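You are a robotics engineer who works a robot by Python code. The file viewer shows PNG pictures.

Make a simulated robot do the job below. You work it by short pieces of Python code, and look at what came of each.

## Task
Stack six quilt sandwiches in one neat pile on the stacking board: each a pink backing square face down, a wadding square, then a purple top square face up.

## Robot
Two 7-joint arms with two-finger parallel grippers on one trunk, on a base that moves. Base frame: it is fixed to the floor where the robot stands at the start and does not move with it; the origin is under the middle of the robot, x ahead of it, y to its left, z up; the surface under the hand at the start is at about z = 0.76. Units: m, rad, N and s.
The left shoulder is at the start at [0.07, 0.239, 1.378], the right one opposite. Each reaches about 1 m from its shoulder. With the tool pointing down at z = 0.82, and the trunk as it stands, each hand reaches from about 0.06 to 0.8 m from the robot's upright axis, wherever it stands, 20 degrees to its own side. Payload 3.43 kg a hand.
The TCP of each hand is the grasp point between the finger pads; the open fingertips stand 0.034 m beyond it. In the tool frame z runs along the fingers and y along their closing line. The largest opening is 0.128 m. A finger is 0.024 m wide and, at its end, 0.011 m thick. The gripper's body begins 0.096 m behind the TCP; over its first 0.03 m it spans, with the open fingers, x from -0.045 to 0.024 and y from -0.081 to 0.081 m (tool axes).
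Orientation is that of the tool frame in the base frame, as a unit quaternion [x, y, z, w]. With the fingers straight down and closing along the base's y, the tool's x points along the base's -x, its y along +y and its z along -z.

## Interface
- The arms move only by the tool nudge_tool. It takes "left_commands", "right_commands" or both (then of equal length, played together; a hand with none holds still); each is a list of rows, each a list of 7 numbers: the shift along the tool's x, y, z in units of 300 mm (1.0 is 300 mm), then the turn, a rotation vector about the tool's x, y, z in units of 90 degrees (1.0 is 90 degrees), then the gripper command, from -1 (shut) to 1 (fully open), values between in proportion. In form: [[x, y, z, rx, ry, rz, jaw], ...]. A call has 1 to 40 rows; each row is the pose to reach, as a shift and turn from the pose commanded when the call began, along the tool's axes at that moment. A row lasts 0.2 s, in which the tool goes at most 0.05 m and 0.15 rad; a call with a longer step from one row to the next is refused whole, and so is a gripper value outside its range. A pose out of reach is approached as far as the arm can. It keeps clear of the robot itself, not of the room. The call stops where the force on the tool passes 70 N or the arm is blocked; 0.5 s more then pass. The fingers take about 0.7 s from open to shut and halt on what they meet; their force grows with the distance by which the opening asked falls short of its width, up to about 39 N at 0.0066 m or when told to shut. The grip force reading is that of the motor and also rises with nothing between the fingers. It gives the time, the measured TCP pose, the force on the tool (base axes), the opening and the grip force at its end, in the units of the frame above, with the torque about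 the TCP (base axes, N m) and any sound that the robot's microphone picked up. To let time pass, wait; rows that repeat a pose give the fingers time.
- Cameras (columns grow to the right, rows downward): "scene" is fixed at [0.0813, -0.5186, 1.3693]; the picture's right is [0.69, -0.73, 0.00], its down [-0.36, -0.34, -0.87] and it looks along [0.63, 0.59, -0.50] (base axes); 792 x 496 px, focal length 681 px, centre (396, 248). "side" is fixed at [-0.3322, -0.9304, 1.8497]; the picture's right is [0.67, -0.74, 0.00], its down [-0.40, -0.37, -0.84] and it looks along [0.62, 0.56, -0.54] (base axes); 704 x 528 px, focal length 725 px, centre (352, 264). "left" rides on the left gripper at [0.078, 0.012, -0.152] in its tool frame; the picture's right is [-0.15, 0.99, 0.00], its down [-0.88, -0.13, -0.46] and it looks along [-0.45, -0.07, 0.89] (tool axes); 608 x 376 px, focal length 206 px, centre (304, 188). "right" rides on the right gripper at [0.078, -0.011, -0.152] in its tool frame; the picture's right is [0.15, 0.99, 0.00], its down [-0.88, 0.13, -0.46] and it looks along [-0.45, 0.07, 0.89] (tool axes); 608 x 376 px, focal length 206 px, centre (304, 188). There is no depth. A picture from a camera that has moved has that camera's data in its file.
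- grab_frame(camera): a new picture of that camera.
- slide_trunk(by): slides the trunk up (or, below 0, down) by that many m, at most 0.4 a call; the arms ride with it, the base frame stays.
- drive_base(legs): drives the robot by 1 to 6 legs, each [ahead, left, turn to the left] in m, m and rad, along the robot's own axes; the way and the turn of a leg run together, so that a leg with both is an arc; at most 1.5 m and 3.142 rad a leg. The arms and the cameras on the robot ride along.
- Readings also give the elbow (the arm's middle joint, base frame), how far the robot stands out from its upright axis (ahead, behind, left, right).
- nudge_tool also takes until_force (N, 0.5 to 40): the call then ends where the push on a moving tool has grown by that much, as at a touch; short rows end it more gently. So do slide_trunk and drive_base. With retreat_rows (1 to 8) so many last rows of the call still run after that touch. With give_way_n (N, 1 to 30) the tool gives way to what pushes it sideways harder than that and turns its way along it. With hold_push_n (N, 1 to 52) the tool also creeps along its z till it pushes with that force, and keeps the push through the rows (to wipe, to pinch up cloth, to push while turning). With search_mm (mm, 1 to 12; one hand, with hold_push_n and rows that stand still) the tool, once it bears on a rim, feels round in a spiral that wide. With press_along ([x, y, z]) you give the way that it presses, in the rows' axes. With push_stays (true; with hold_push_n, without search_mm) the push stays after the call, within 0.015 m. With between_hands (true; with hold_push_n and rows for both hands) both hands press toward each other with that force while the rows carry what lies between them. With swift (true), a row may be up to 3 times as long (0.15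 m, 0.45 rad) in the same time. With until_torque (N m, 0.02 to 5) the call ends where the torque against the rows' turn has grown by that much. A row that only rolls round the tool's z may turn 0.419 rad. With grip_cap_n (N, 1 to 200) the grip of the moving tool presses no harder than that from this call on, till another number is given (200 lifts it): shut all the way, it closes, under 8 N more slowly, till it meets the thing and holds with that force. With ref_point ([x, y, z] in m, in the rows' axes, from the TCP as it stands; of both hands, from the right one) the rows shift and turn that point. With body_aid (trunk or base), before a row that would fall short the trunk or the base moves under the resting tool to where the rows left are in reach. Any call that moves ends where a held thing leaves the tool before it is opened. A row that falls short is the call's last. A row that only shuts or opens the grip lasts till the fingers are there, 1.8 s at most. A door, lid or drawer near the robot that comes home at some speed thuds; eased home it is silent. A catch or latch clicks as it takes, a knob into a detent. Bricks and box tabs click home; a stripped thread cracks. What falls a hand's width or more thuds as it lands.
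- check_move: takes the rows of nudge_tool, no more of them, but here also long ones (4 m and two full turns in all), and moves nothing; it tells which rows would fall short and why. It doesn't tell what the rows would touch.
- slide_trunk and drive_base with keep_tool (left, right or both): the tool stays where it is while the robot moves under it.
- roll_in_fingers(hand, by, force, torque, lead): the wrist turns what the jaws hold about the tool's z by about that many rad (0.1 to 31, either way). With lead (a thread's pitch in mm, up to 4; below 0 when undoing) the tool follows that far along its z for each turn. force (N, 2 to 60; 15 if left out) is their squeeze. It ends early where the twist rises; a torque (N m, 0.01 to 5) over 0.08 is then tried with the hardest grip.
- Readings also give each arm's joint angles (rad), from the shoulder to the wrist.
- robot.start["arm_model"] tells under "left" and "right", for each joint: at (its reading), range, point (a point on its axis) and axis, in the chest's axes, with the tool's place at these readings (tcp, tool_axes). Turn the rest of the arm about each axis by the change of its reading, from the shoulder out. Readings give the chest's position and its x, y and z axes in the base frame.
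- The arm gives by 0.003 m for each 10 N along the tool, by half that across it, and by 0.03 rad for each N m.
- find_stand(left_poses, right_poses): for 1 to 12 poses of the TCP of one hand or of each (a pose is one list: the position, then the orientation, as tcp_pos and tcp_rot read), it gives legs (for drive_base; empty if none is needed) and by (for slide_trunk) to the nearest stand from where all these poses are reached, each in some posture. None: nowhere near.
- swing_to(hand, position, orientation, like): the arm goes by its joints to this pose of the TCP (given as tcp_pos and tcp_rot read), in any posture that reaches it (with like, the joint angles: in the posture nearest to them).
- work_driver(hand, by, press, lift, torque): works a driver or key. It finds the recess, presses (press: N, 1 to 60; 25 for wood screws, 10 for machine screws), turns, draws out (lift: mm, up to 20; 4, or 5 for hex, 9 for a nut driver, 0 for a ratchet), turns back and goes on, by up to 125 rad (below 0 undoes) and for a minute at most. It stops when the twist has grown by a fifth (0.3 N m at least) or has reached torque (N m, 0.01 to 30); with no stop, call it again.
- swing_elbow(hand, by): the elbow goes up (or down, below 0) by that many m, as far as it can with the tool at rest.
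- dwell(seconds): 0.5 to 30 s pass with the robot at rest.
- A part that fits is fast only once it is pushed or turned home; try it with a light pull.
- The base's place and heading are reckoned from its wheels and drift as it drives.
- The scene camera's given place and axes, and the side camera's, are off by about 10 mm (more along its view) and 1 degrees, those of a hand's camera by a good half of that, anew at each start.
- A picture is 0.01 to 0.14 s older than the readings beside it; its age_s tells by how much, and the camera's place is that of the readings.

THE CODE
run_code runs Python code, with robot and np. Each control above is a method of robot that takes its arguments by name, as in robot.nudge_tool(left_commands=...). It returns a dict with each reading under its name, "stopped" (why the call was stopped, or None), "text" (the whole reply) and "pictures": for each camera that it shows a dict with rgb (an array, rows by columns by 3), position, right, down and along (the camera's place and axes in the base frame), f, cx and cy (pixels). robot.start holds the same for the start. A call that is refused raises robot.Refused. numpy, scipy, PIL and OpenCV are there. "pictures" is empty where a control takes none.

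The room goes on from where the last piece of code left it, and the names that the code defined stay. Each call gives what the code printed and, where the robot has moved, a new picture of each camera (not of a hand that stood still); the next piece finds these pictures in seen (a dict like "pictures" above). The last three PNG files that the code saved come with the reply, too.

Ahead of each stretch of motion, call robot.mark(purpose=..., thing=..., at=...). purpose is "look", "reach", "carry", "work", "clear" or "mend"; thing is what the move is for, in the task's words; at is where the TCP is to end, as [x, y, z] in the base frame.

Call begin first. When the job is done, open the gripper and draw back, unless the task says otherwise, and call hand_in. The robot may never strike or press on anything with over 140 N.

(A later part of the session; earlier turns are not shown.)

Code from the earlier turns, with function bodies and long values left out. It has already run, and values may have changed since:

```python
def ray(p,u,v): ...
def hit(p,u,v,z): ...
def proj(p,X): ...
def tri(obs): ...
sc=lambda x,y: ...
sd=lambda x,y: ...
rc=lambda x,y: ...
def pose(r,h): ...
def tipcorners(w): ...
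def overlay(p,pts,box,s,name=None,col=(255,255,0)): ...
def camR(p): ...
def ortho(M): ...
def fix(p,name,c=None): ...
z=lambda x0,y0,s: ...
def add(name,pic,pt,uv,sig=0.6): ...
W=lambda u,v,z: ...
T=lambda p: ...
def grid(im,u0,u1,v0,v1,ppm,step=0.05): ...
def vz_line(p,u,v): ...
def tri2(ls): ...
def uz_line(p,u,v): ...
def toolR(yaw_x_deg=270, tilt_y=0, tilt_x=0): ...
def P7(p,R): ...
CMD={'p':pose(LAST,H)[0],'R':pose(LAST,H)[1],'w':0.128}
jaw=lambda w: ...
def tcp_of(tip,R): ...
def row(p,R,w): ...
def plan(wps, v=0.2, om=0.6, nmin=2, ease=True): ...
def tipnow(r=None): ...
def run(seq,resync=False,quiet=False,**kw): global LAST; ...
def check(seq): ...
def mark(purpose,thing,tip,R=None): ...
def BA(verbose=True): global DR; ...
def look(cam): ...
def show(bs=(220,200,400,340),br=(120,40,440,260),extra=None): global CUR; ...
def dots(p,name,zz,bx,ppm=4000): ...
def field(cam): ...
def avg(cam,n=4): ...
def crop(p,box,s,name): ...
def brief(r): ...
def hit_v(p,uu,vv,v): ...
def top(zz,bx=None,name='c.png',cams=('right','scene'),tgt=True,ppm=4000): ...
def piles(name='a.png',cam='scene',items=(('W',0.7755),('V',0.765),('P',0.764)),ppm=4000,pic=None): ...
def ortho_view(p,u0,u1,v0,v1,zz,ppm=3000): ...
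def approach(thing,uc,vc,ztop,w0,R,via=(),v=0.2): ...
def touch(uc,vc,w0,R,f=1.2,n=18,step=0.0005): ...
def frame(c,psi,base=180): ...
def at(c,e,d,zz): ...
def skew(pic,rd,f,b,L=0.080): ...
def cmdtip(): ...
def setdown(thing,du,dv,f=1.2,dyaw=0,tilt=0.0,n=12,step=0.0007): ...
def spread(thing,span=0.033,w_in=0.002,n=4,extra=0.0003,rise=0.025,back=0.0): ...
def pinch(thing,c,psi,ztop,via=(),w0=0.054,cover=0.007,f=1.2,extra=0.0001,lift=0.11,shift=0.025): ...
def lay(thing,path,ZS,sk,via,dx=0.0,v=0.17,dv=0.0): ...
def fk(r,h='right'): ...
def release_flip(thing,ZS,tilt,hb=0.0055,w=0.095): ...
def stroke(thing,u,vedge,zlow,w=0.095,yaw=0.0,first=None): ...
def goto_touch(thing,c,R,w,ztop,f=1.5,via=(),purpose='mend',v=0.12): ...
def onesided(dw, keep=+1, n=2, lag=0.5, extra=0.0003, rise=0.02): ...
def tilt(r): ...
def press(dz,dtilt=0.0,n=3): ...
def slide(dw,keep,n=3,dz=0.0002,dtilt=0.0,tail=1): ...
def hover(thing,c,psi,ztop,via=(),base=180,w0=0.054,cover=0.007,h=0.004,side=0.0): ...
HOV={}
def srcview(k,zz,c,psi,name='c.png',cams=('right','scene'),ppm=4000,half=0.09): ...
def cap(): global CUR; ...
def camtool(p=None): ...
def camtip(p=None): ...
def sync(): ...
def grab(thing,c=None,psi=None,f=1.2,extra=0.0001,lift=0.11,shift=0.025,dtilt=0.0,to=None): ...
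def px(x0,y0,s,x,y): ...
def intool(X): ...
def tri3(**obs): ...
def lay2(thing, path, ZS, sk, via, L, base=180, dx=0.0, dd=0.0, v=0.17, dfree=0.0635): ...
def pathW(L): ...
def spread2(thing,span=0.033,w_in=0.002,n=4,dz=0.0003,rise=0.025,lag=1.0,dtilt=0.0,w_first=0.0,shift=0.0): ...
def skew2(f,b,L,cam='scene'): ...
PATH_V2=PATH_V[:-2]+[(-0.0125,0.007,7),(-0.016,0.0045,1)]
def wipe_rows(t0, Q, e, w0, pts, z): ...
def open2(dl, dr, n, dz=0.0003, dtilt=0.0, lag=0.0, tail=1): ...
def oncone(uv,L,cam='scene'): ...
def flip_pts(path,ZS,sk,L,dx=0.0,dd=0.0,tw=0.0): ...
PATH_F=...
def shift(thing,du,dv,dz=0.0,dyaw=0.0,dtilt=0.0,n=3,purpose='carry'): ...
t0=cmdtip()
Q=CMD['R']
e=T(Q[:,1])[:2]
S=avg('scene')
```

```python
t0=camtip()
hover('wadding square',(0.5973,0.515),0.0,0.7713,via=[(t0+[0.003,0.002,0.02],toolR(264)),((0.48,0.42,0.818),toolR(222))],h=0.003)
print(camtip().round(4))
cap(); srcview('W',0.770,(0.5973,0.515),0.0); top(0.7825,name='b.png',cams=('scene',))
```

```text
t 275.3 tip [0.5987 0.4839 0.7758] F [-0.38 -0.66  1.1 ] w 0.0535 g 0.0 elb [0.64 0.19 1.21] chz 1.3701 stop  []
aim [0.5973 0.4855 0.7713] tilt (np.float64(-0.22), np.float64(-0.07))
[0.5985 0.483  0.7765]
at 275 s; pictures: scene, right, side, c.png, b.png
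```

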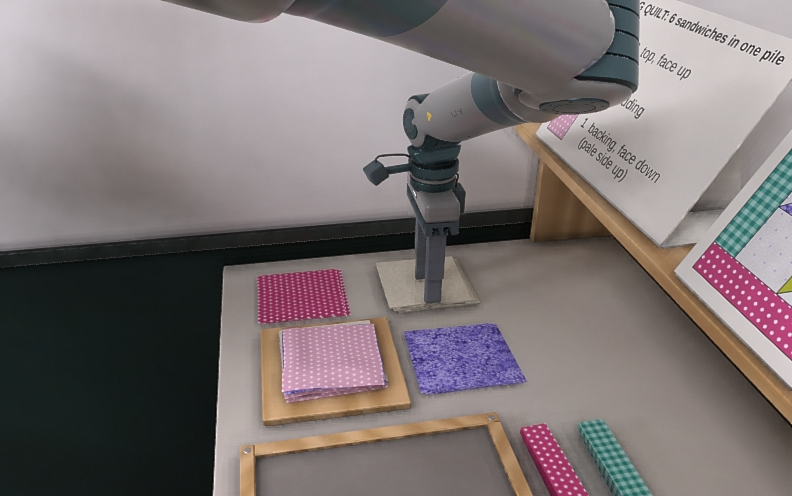

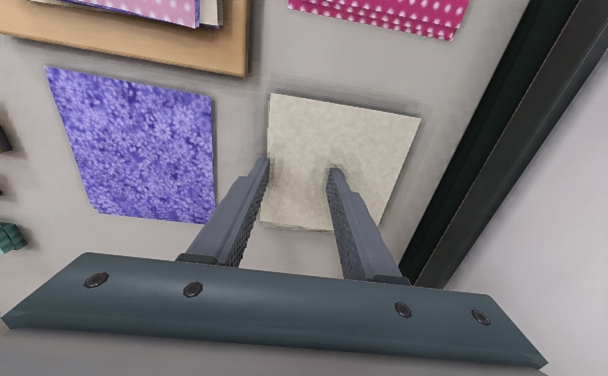

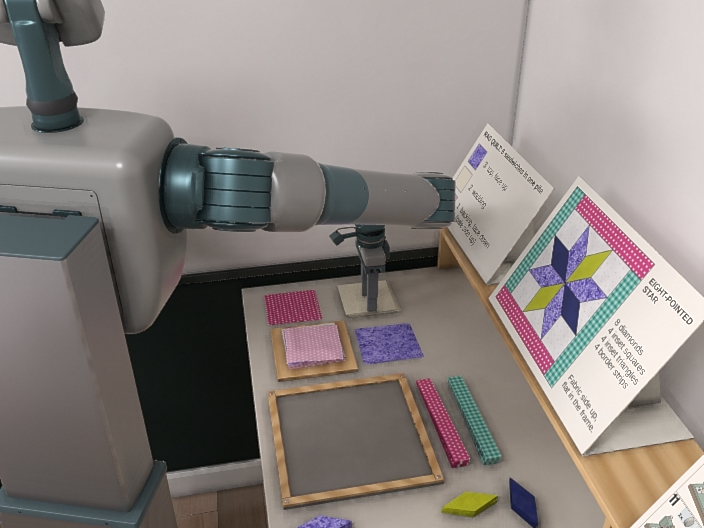

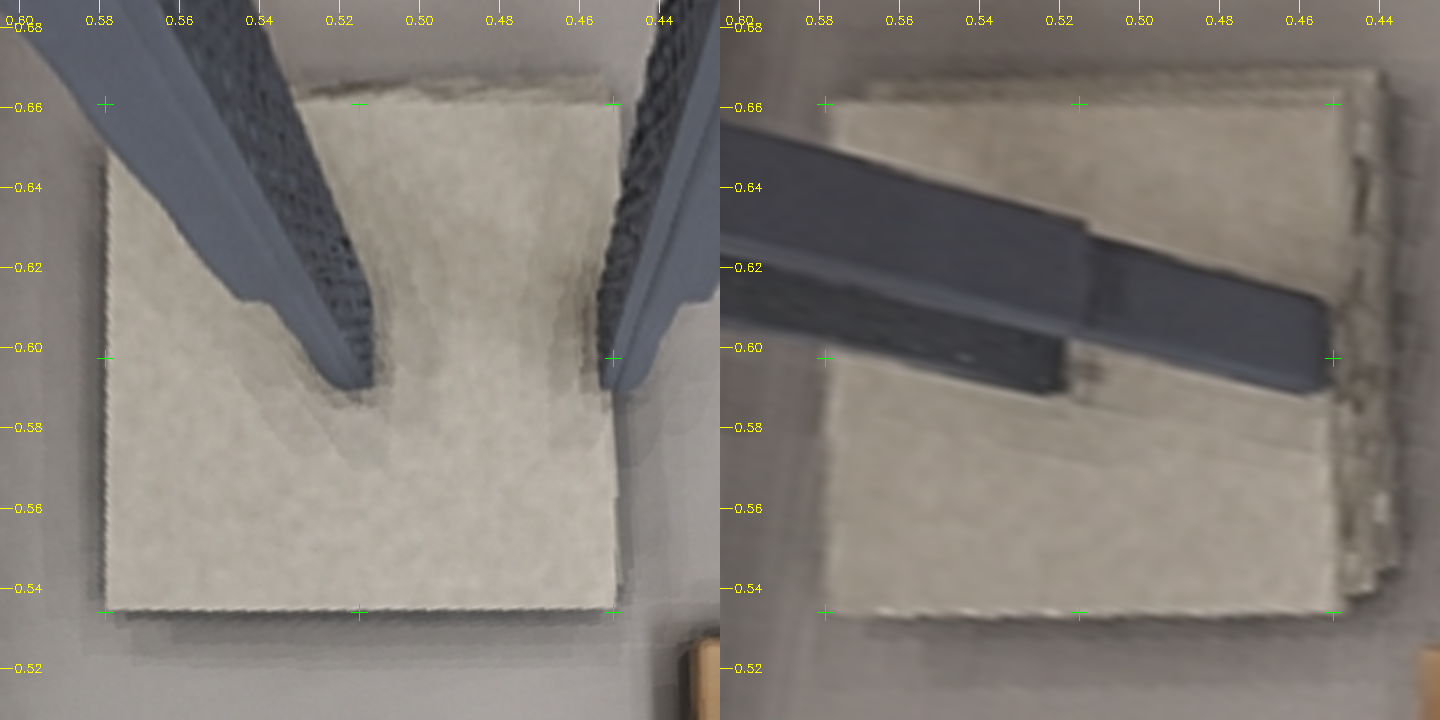

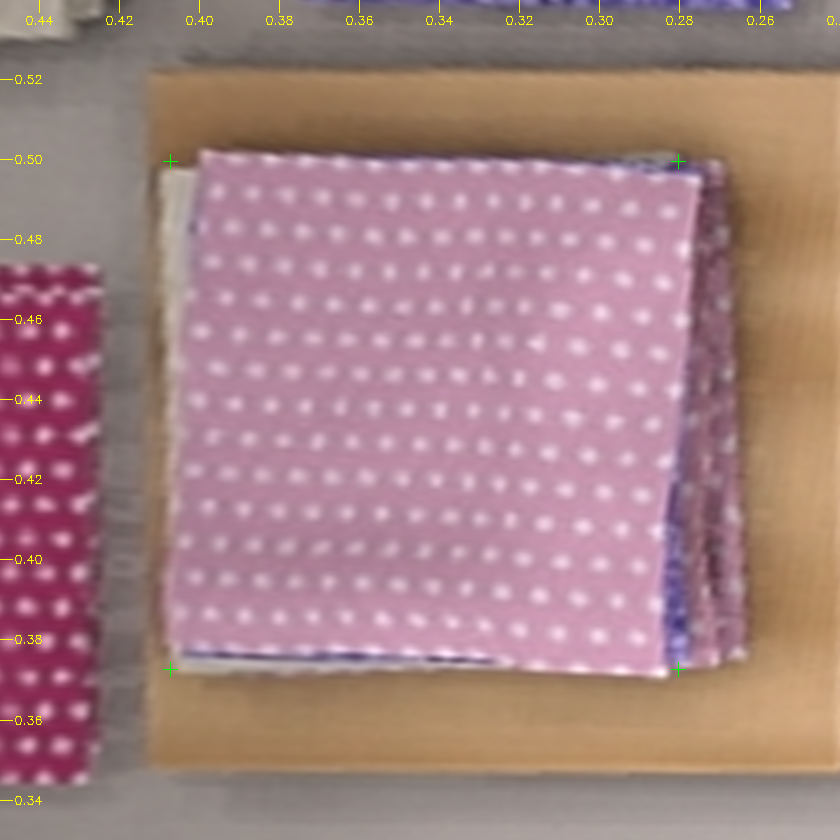

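```python
print(PATH_V2);print(PATH_F);print(pathW(0.084));print(HOV, CMD)
```

```text
[(0.07, 0.102, 0), (0.064, 0.08, 0), (0.05, 0.064, 2), (0.03, 0.048, 6), (0.011, 0.033, 10), (-0.004, 0.02, 12), (-0.01, 0.011, 12), (-0.0125, 0.007, 7), (-0.016, 0.0045, 1)]
[(-0.068, 0.089, 0, 0.75), (-0.066, 0.081, 0, 1), (-0.055, 0.074, 0, 0.9), (-0.042, 0.059, 3, 0.7), (-0.025, 0.042, 8, 0.45), (-0.007, 0.027, 13, 0.22), (0.008, 0.016, 18, 0.05), (0.017, 0.011, 20, 0), (0.0195, 0.009, 20, 0)]
[(0.05, 0.10200000000000001, 0), (0.048, 0.081, 0), (0.03622727272727272, 0.07527272727272728, 0), (0.016045454545454543, 0.06545454545454546, 0), (0.002954545454545446, 0.05454545454545456, 2), (-0.01231818181818184, 0.03490909090909092, 4), (-0.017772727272727273, 0.02072727272727273, 5), (-0.020500000000000004, 0.008, 4), (-0.020500000000000004, 0.005, 1)]
{'t': array([0.5973, 0.4855, 0.7713]), 'R': array([[-0.80073137,  0.5990236 ,  0.        ],
       [ 0.5990236 ,  0.80073137,  0.        ],
       [ 0.        ,  0.        , -1.        ]]), 'e': array([1.73605628e-16, 1.00000000e+00]), 'ex': array([-1.00000000e+00,  1.48331846e-16]), 'w0': 0.054, 'c': (0.5973, 0.515), 'psi': 0.0, 'base': 180, 'ztop': 0.7713, 'cover': 0.007, 'side': 0.0} {'p': array([0.7691028 , 0.03095829, 0.8083    ]), 'R': array([[-8.00731371e-01,  5.99023599e-01,  1.19587169e-18],
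       [ 5.99023599e-01,  8.00731371e-01, -4.46254715e-19],
       [-7.33935871e-19, -2.68695614e-19, -1.00000000e+00]]), 'w': np.float64(0.054)}
at 275 s; pictures: none, as the robot has not moved
```

```python
cap(); srcview('W',0.770,(0.598,0.5147),0)
```

```text
at 275 s; pictures: c.png
```

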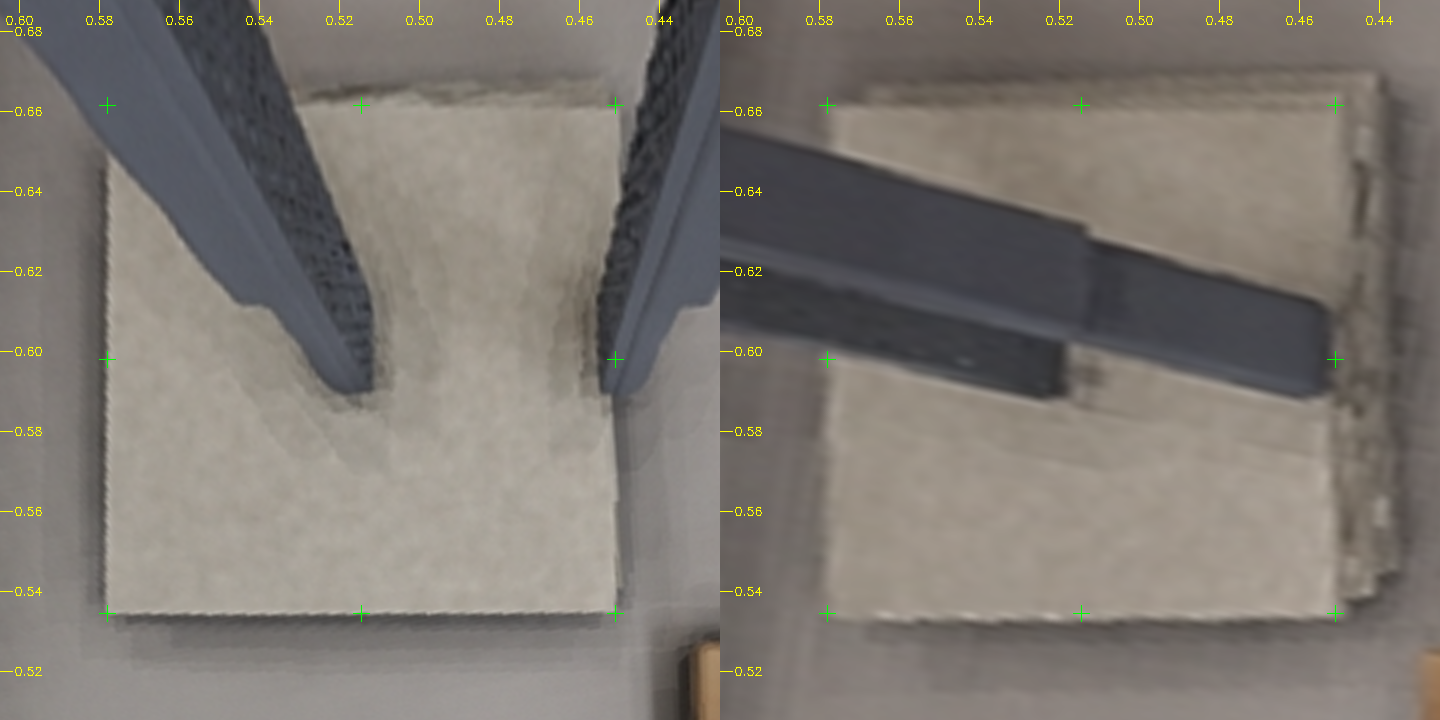

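```python
ZS=0.7835
ok=grab('wadding square',c=(0.598,0.5147),psi=0,lift=0.118); print(ok, camtip().round(4)); show(bs=(200,120,430,400),br=(120,40,480,300),extra=(200,150,400,350))
```

```text
t 277.4 tip [0.5969 0.4867 0.7697] F [-0.2 -0.4  1.2] w 0.0535 g 0.1 elb [0.64 0.19 1.21] chz 1.37 stop stopped in row 8 (right hand): the force on the tool changed by as muc []
tilt (np.float64(-0.54), np.float64(-0.18))
t 279.4 tip [0.5973 0.4871 0.7706] F [ 0.06 -1.08  0.4 ] w 0.0035 g 30.1 elb [0.64 0.19 1.21] chz 1.37 stop  []
t 281.0 tip [0.5963 0.5118 0.889 ] F [ 0.12 -0.66  0.7 ] w 0.0035 g 29.5 elb [0.66 0.2  1.27] chz 1.37 stop  []
True [0.598  0.5128 0.8903]
at 281 s; pictures: scene, right, side, a.png, b.png, c.png
```

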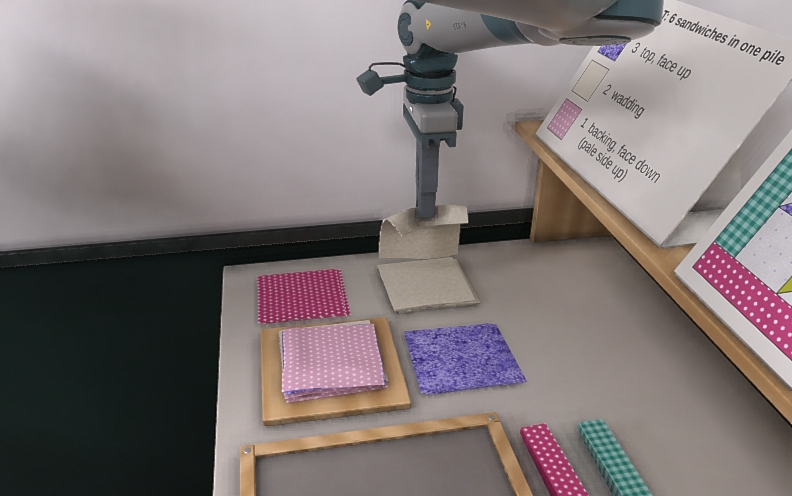

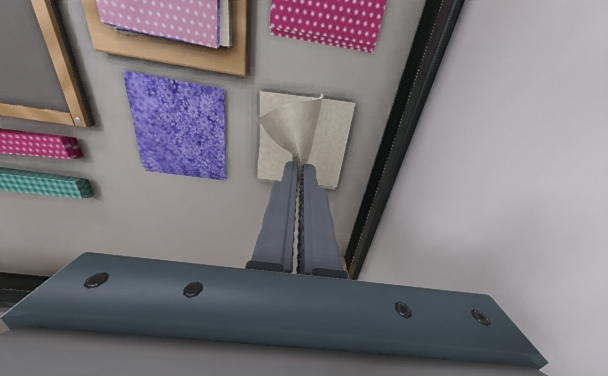

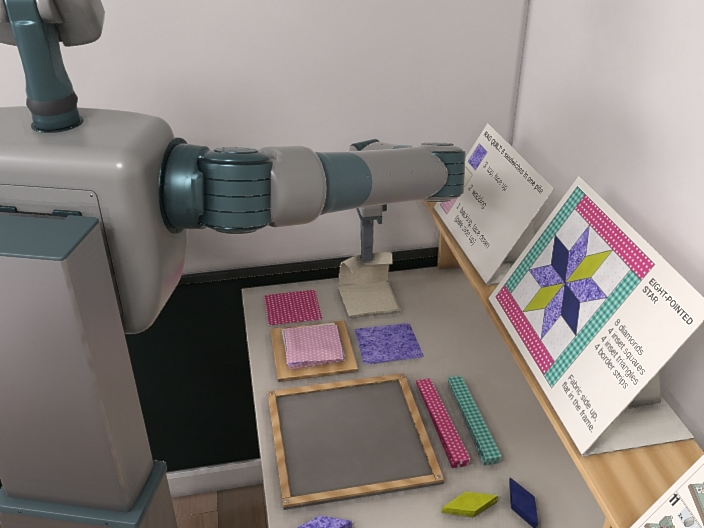

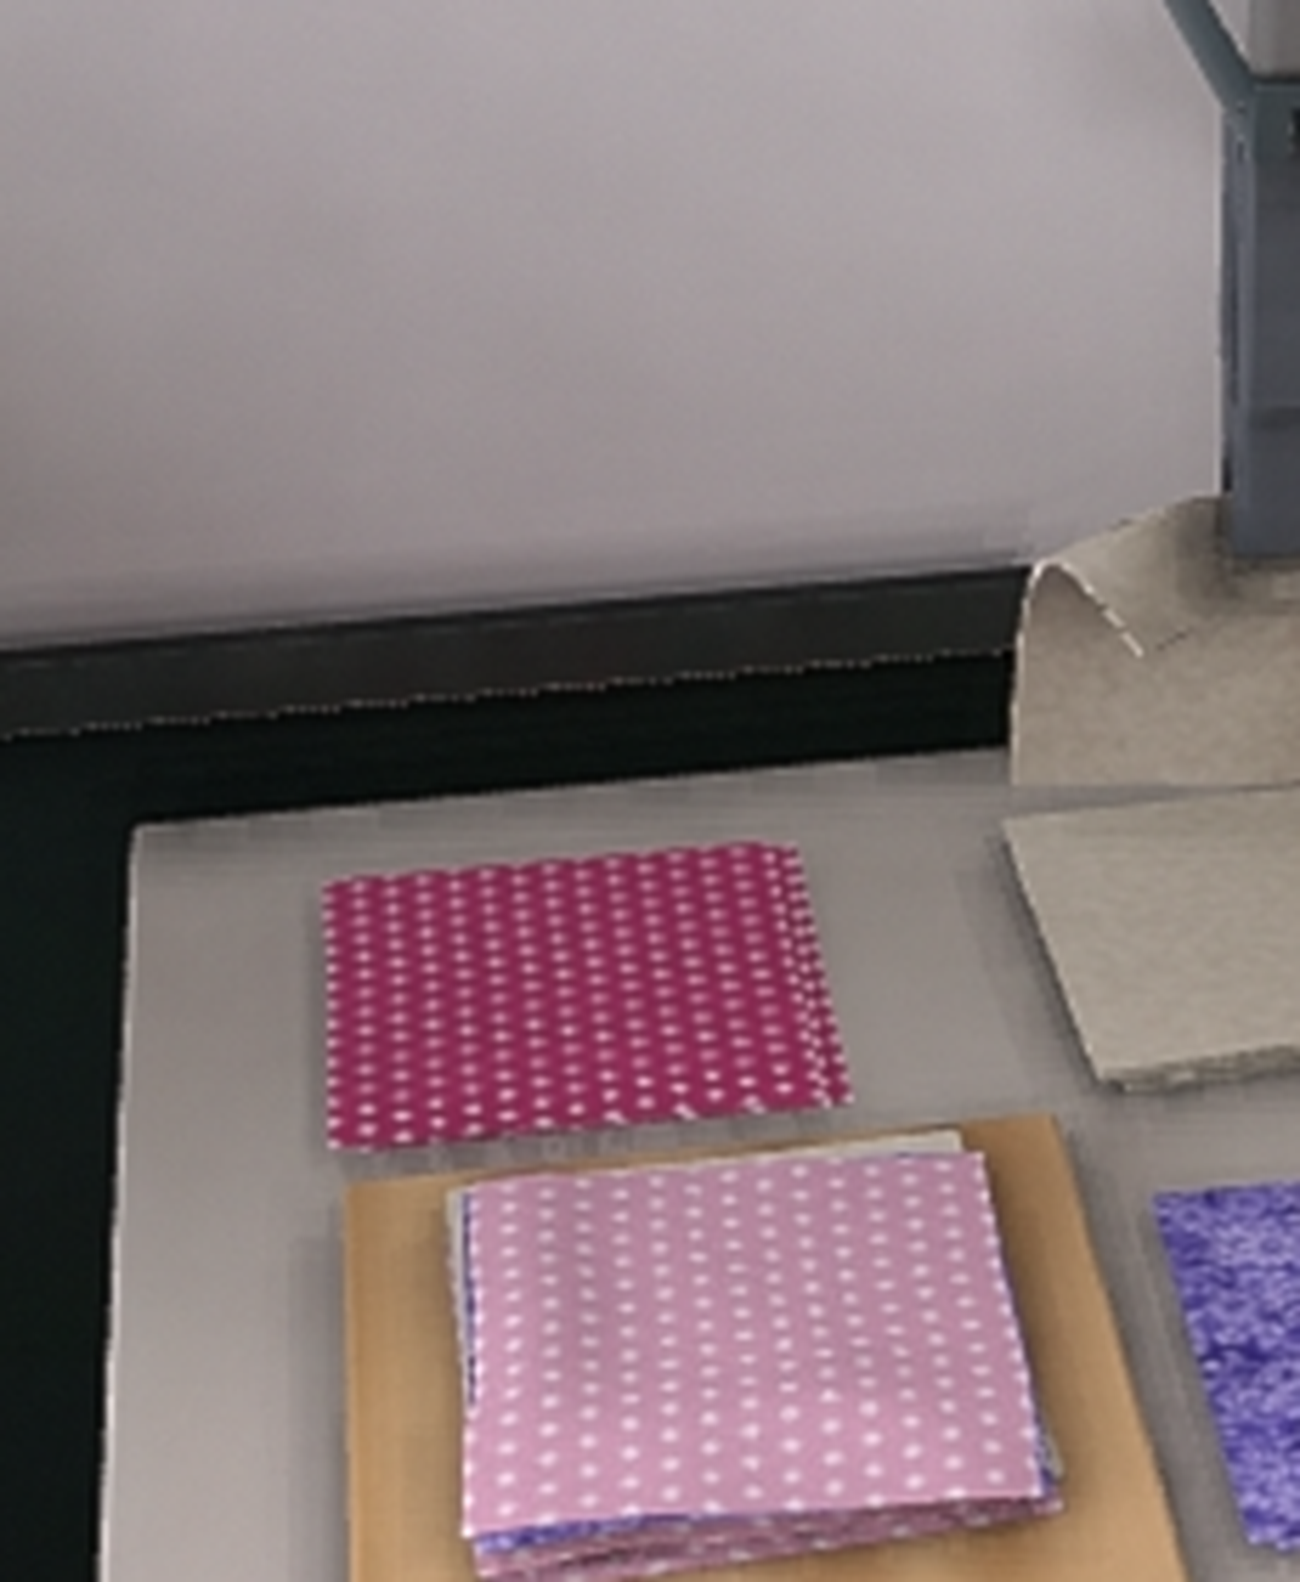

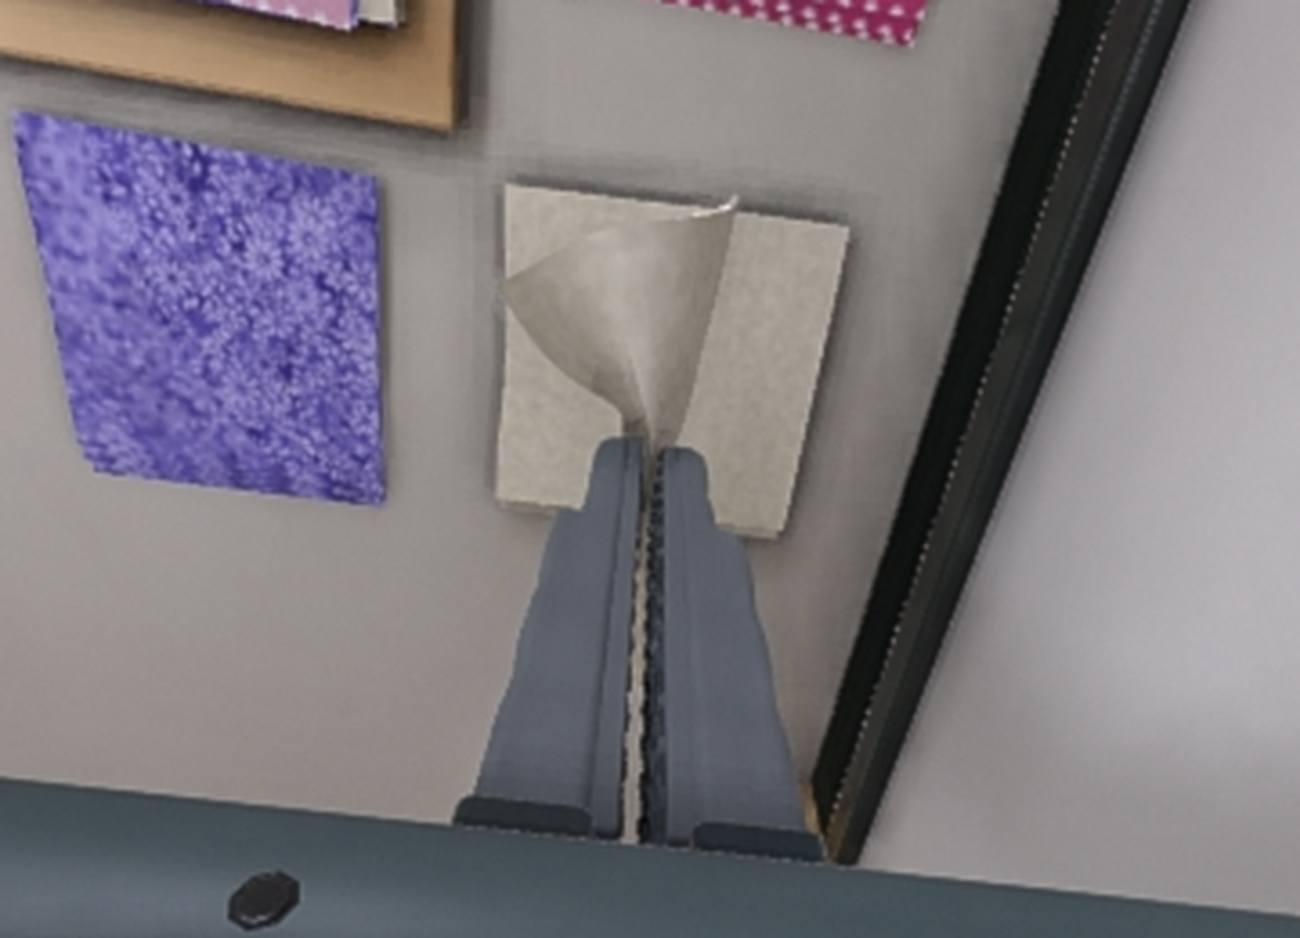

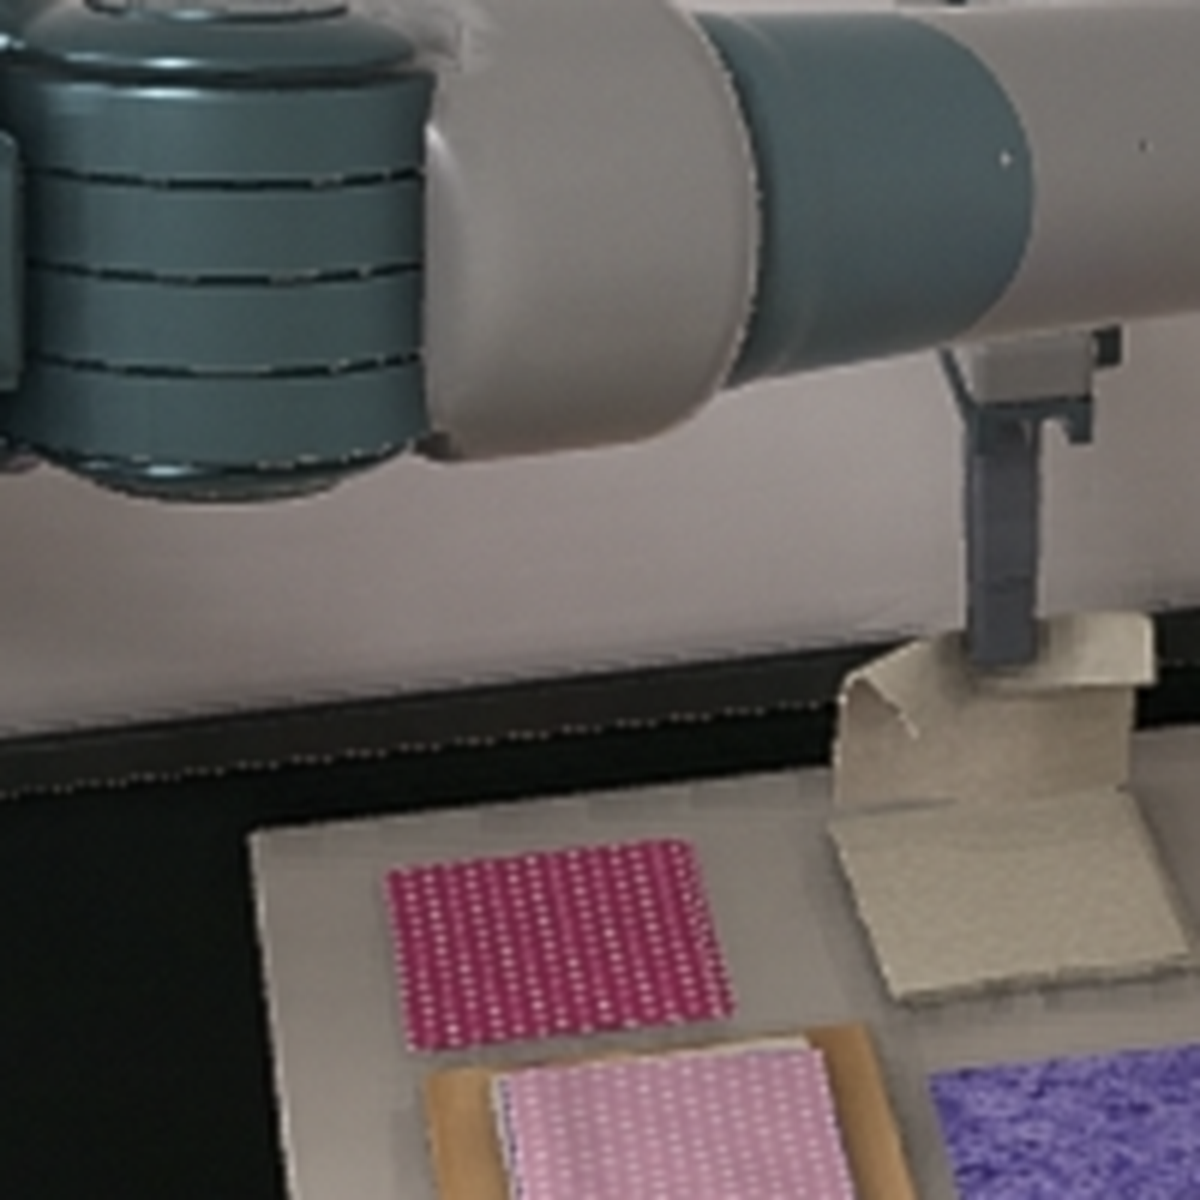

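```python
crop(CUR['scene'],(365,190,485,280),10,'a.png'); crop(CUR['side'],(330,240,410,300),14,'c.png')
```

```text
at 281 s; pictures: a.png, c.png
```

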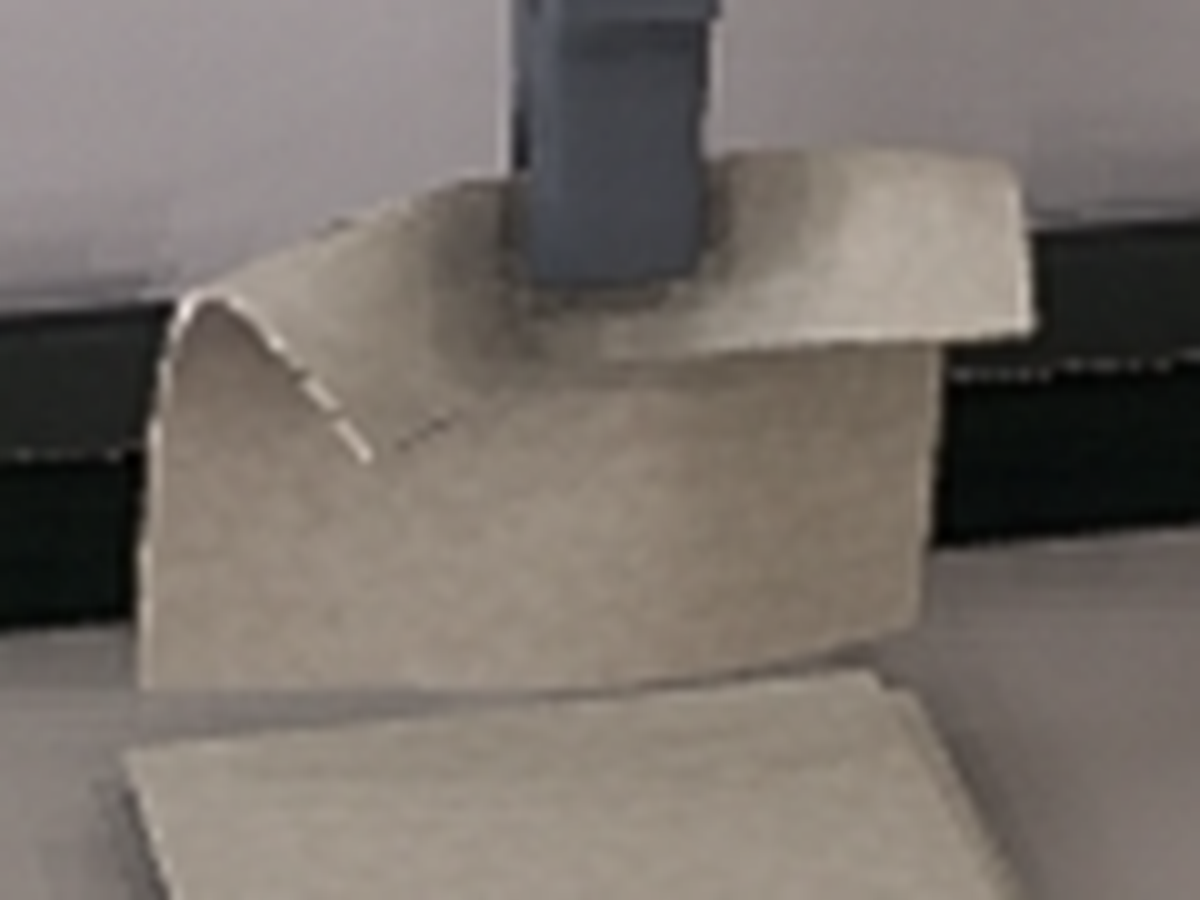

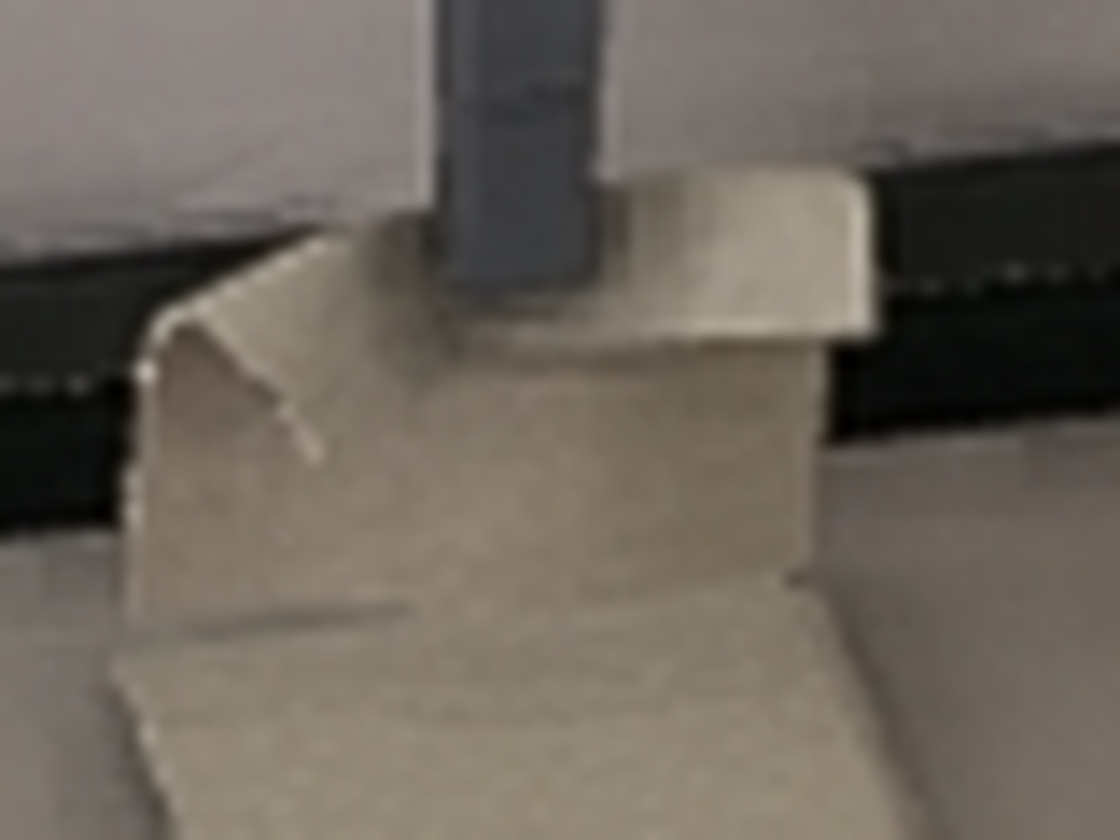

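```python
f=px(365,190,10,138,690); b=px(365,190,10,918,622)
for L in (0.080,0.084,0.088): skew2(f,b,L)
s=1300/360
tri3(scene=f,right=px(120,40,s,735,198))
tri3(scene=px(365,190,10,370,463),right=px(120,40,s,500,290))
crop(CUR['right'],(250,80,340,180),12,'b.png')
```

```text
L 0.08 corners [[0.0686, 0.0108, 0.0793], [-0.0548, 0.0107, 0.0793]] width 0.1233 skew 4.9
L 0.084 corners [[0.0677, 0.016, 0.0825], [-0.0563, 0.0159, 0.0825]] width 0.124 skew 3.9
L 0.088 corners [[0.067, 0.0209, 0.0855], [-0.0578, 0.0209, 0.0855]] width 0.1247 skew 3.0
table [0.5316 0.5304 0.8065] tool [0.0667 0.0177 0.0836] [array([ 0.5, -0. ]), array([ 0.2, -0.7])]
table [0.5564 0.4719 0.8779] tool [ 0.0415 -0.0412  0.0126] [array([ 1.1, -0.2]), array([ 0.3, -1.8])]
at 281 s; pictures: b.png
```

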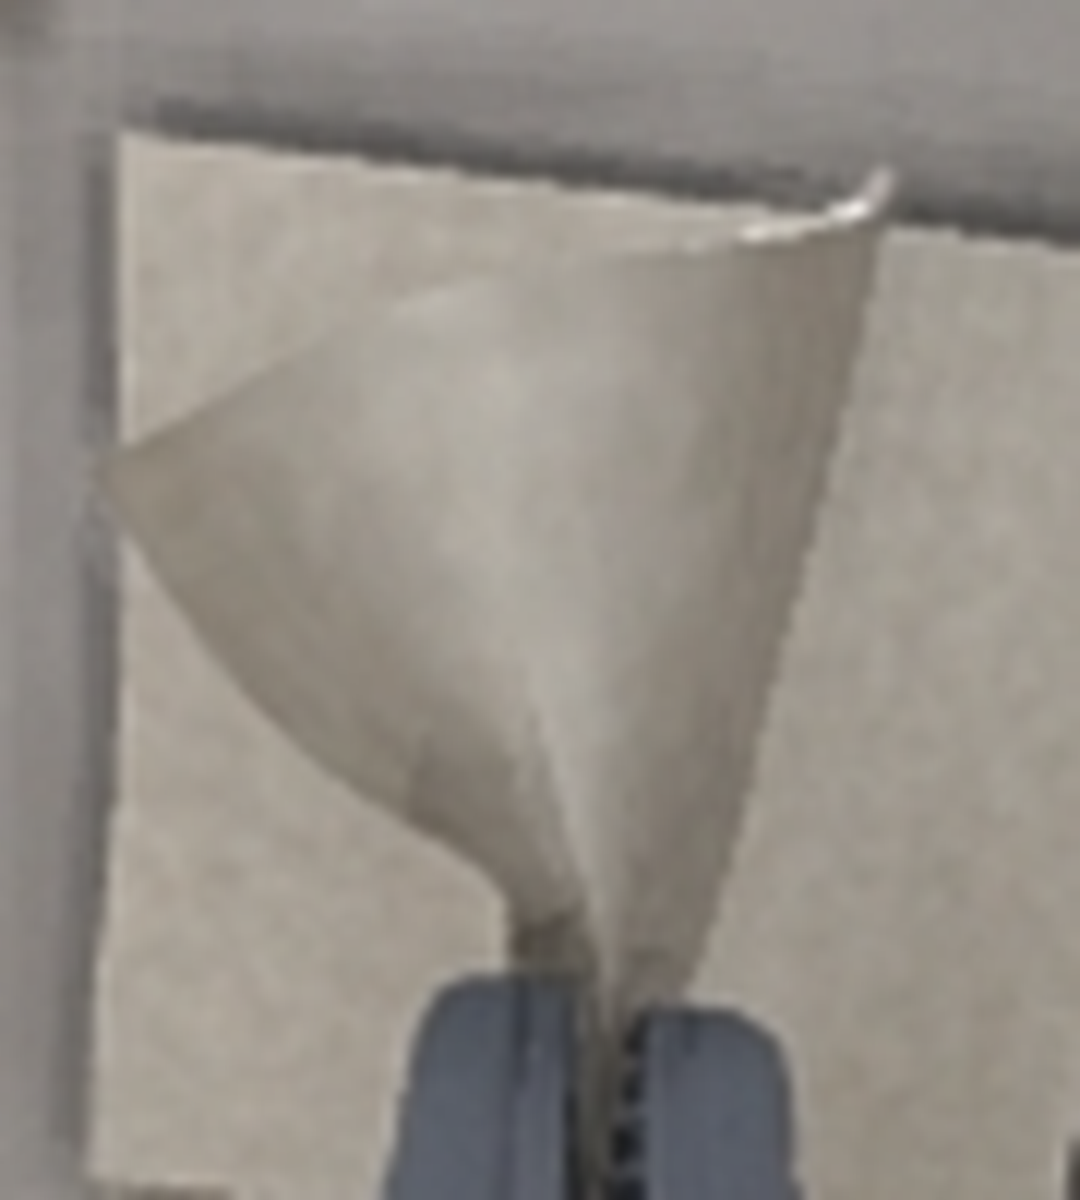

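```python
r=lay2('wadding square',pathW(0.084),ZS,2.5,[(0.50,0.44,0.897)],0.084,dd=0.002)
show(); top(ZS+0.002)
```

```text
t 285.3 tip [0.4351 0.3262 0.7892] F [ 0.38  0.16 -0.5 ] w 0.0035 g 29.1 elb [0.67 0.13 1.2 ] chz 1.3692 stop  []
aim [0.4362 0.3255 0.7885] settled [0.4365 0.3266 0.7886]
at 285 s; pictures: scene, right, side, a.png, b.png, c.png
```

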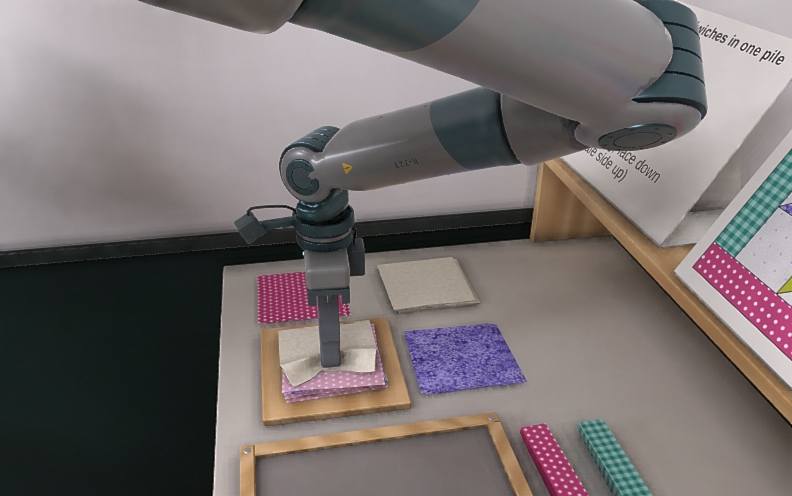

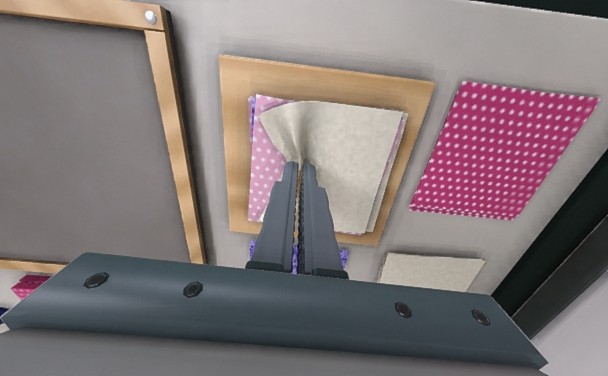

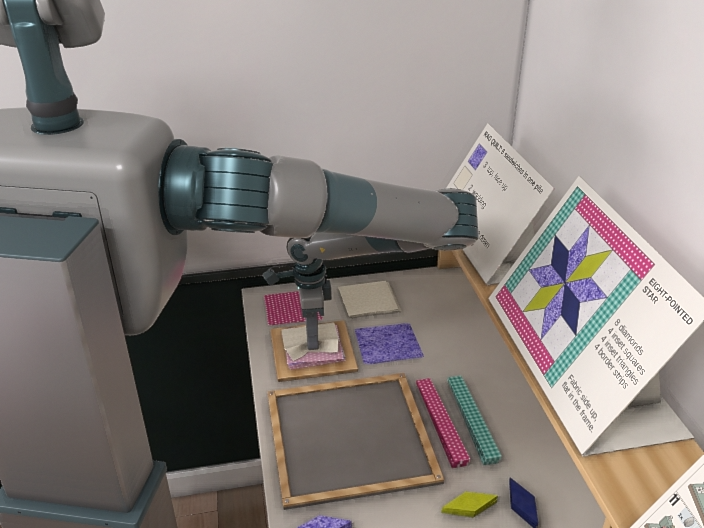

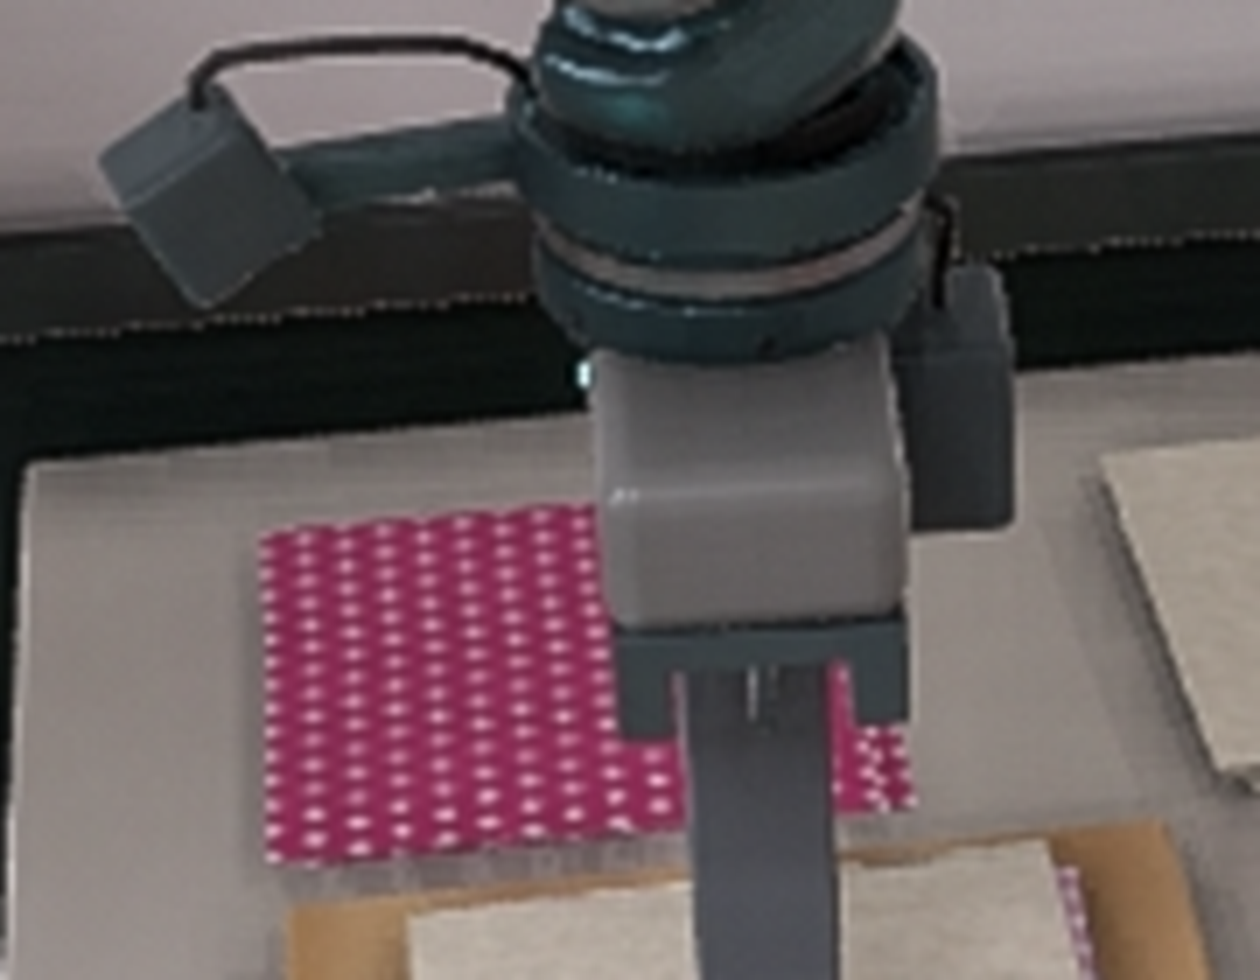

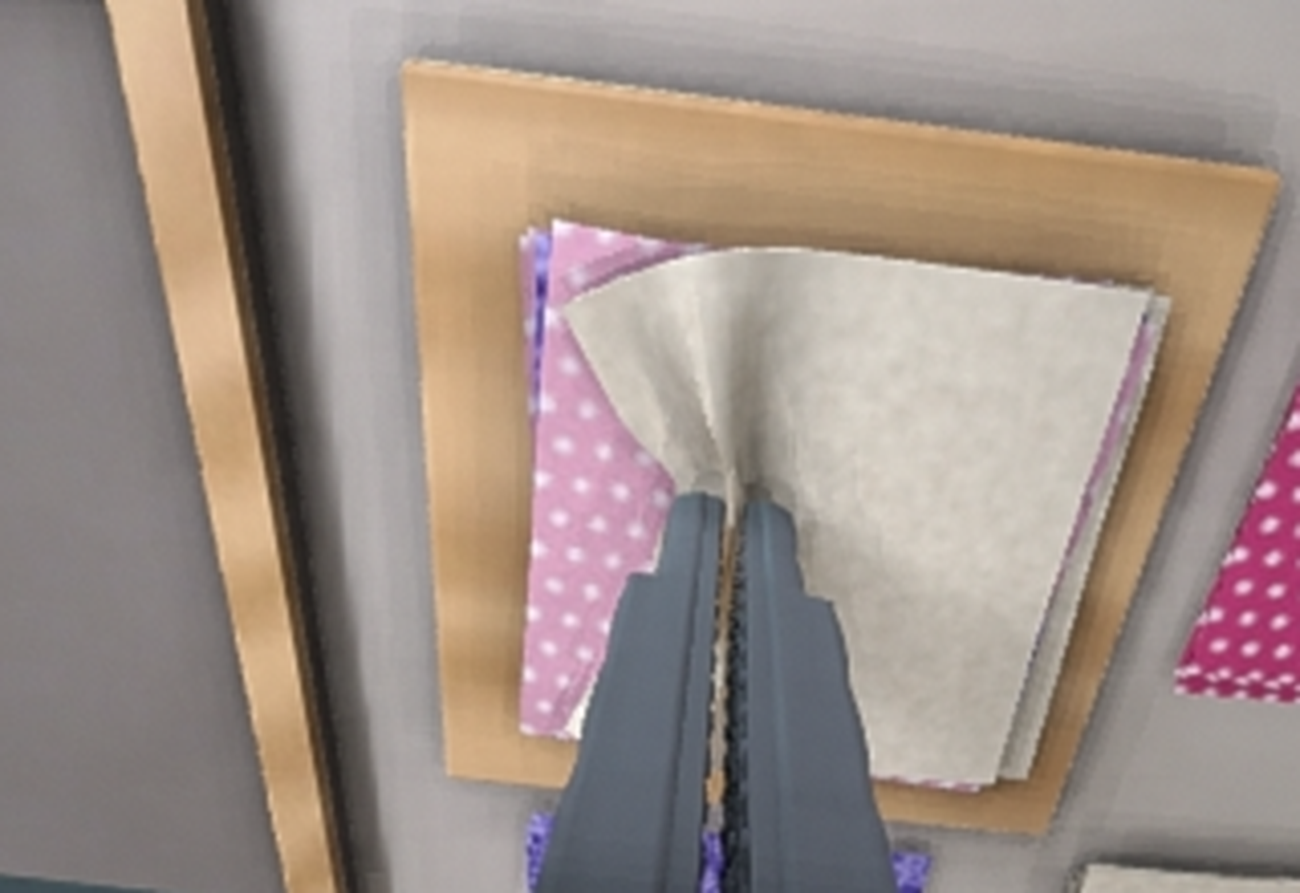

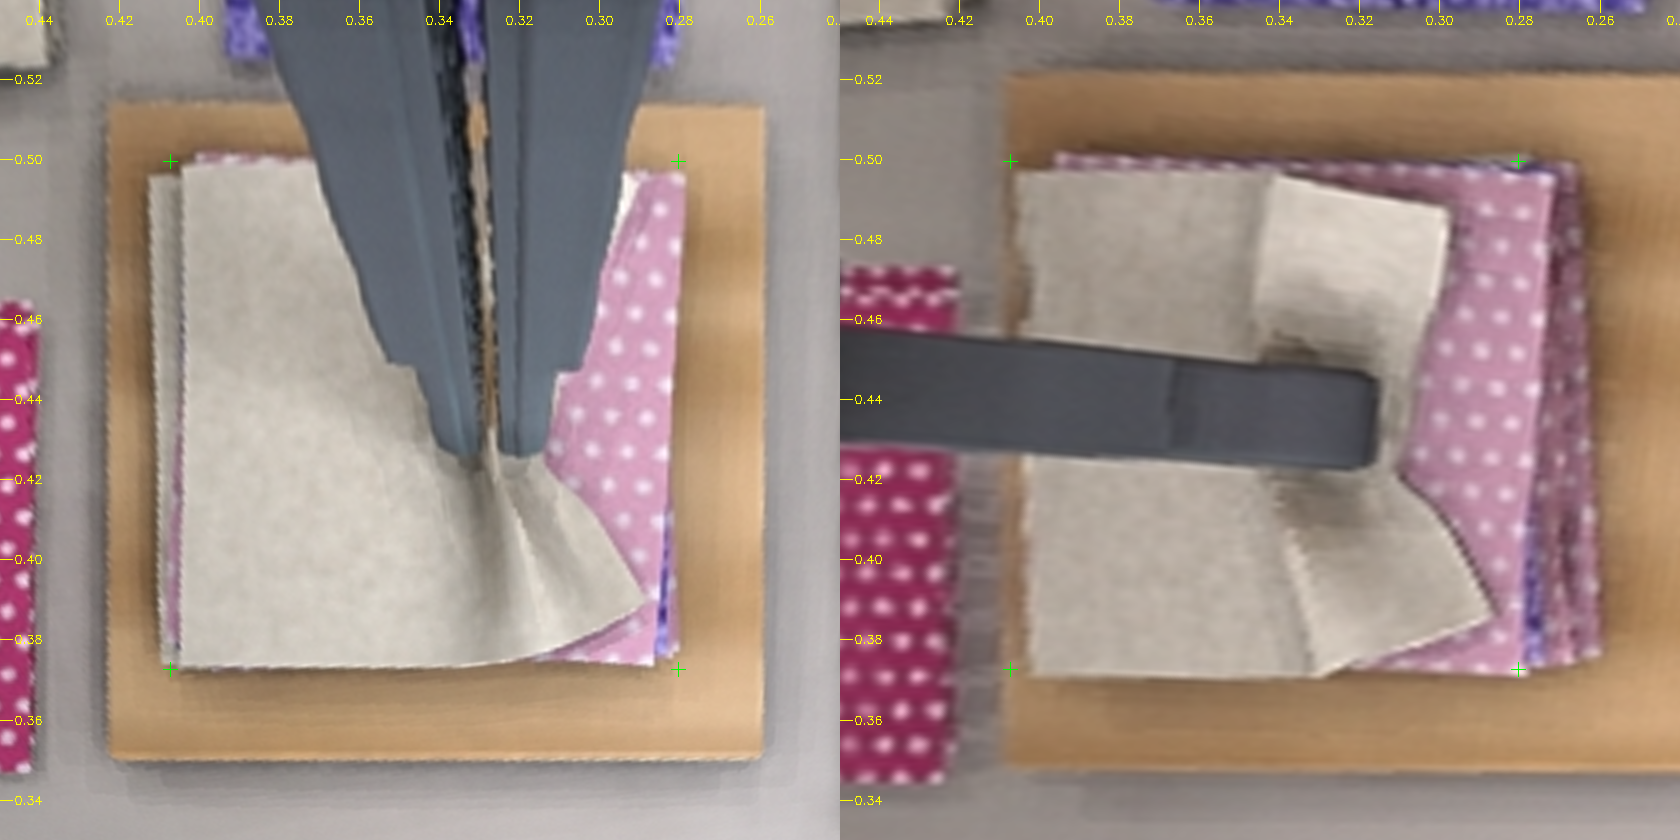

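```python
r=setdown('wadding square',0,0,f=1.3,tilt=-1.0); print(tilt(r))
CMD['w']=0.003
r=run(open2(0.004,0.026,8,dz=0.0003,lag=0.5)); print(tilt(r), camtip().round(4))
BS=(255,300,410,420); BR=(200,70,440,260)
show(BS,BR); top(ZS+0.002)
```

```text
t 288.2 tip [0.4356 0.3257 0.7851] F [1.08 0.56 1.2 ] w 0.0035 g 29.3 elb [0.67 0.13 1.2 ] chz 1.3692 stop stopped in row 8 (right hand): the force on the tool changed by as muc []
(np.float64(-0.12), np.float64(0.32))
t 291.0 tip [0.4357 0.3136 0.7854] F [-0.1 -0.2  1.4] w 0.032 g 0.7 elb [0.67 0.12 1.2 ] chz 1.3692 stop  []
(np.float64(0.14), np.float64(0.29)) [0.4351 0.3132 0.7852]
at 291 s; pictures: scene, right, side, a.png, b.png, c.png
```

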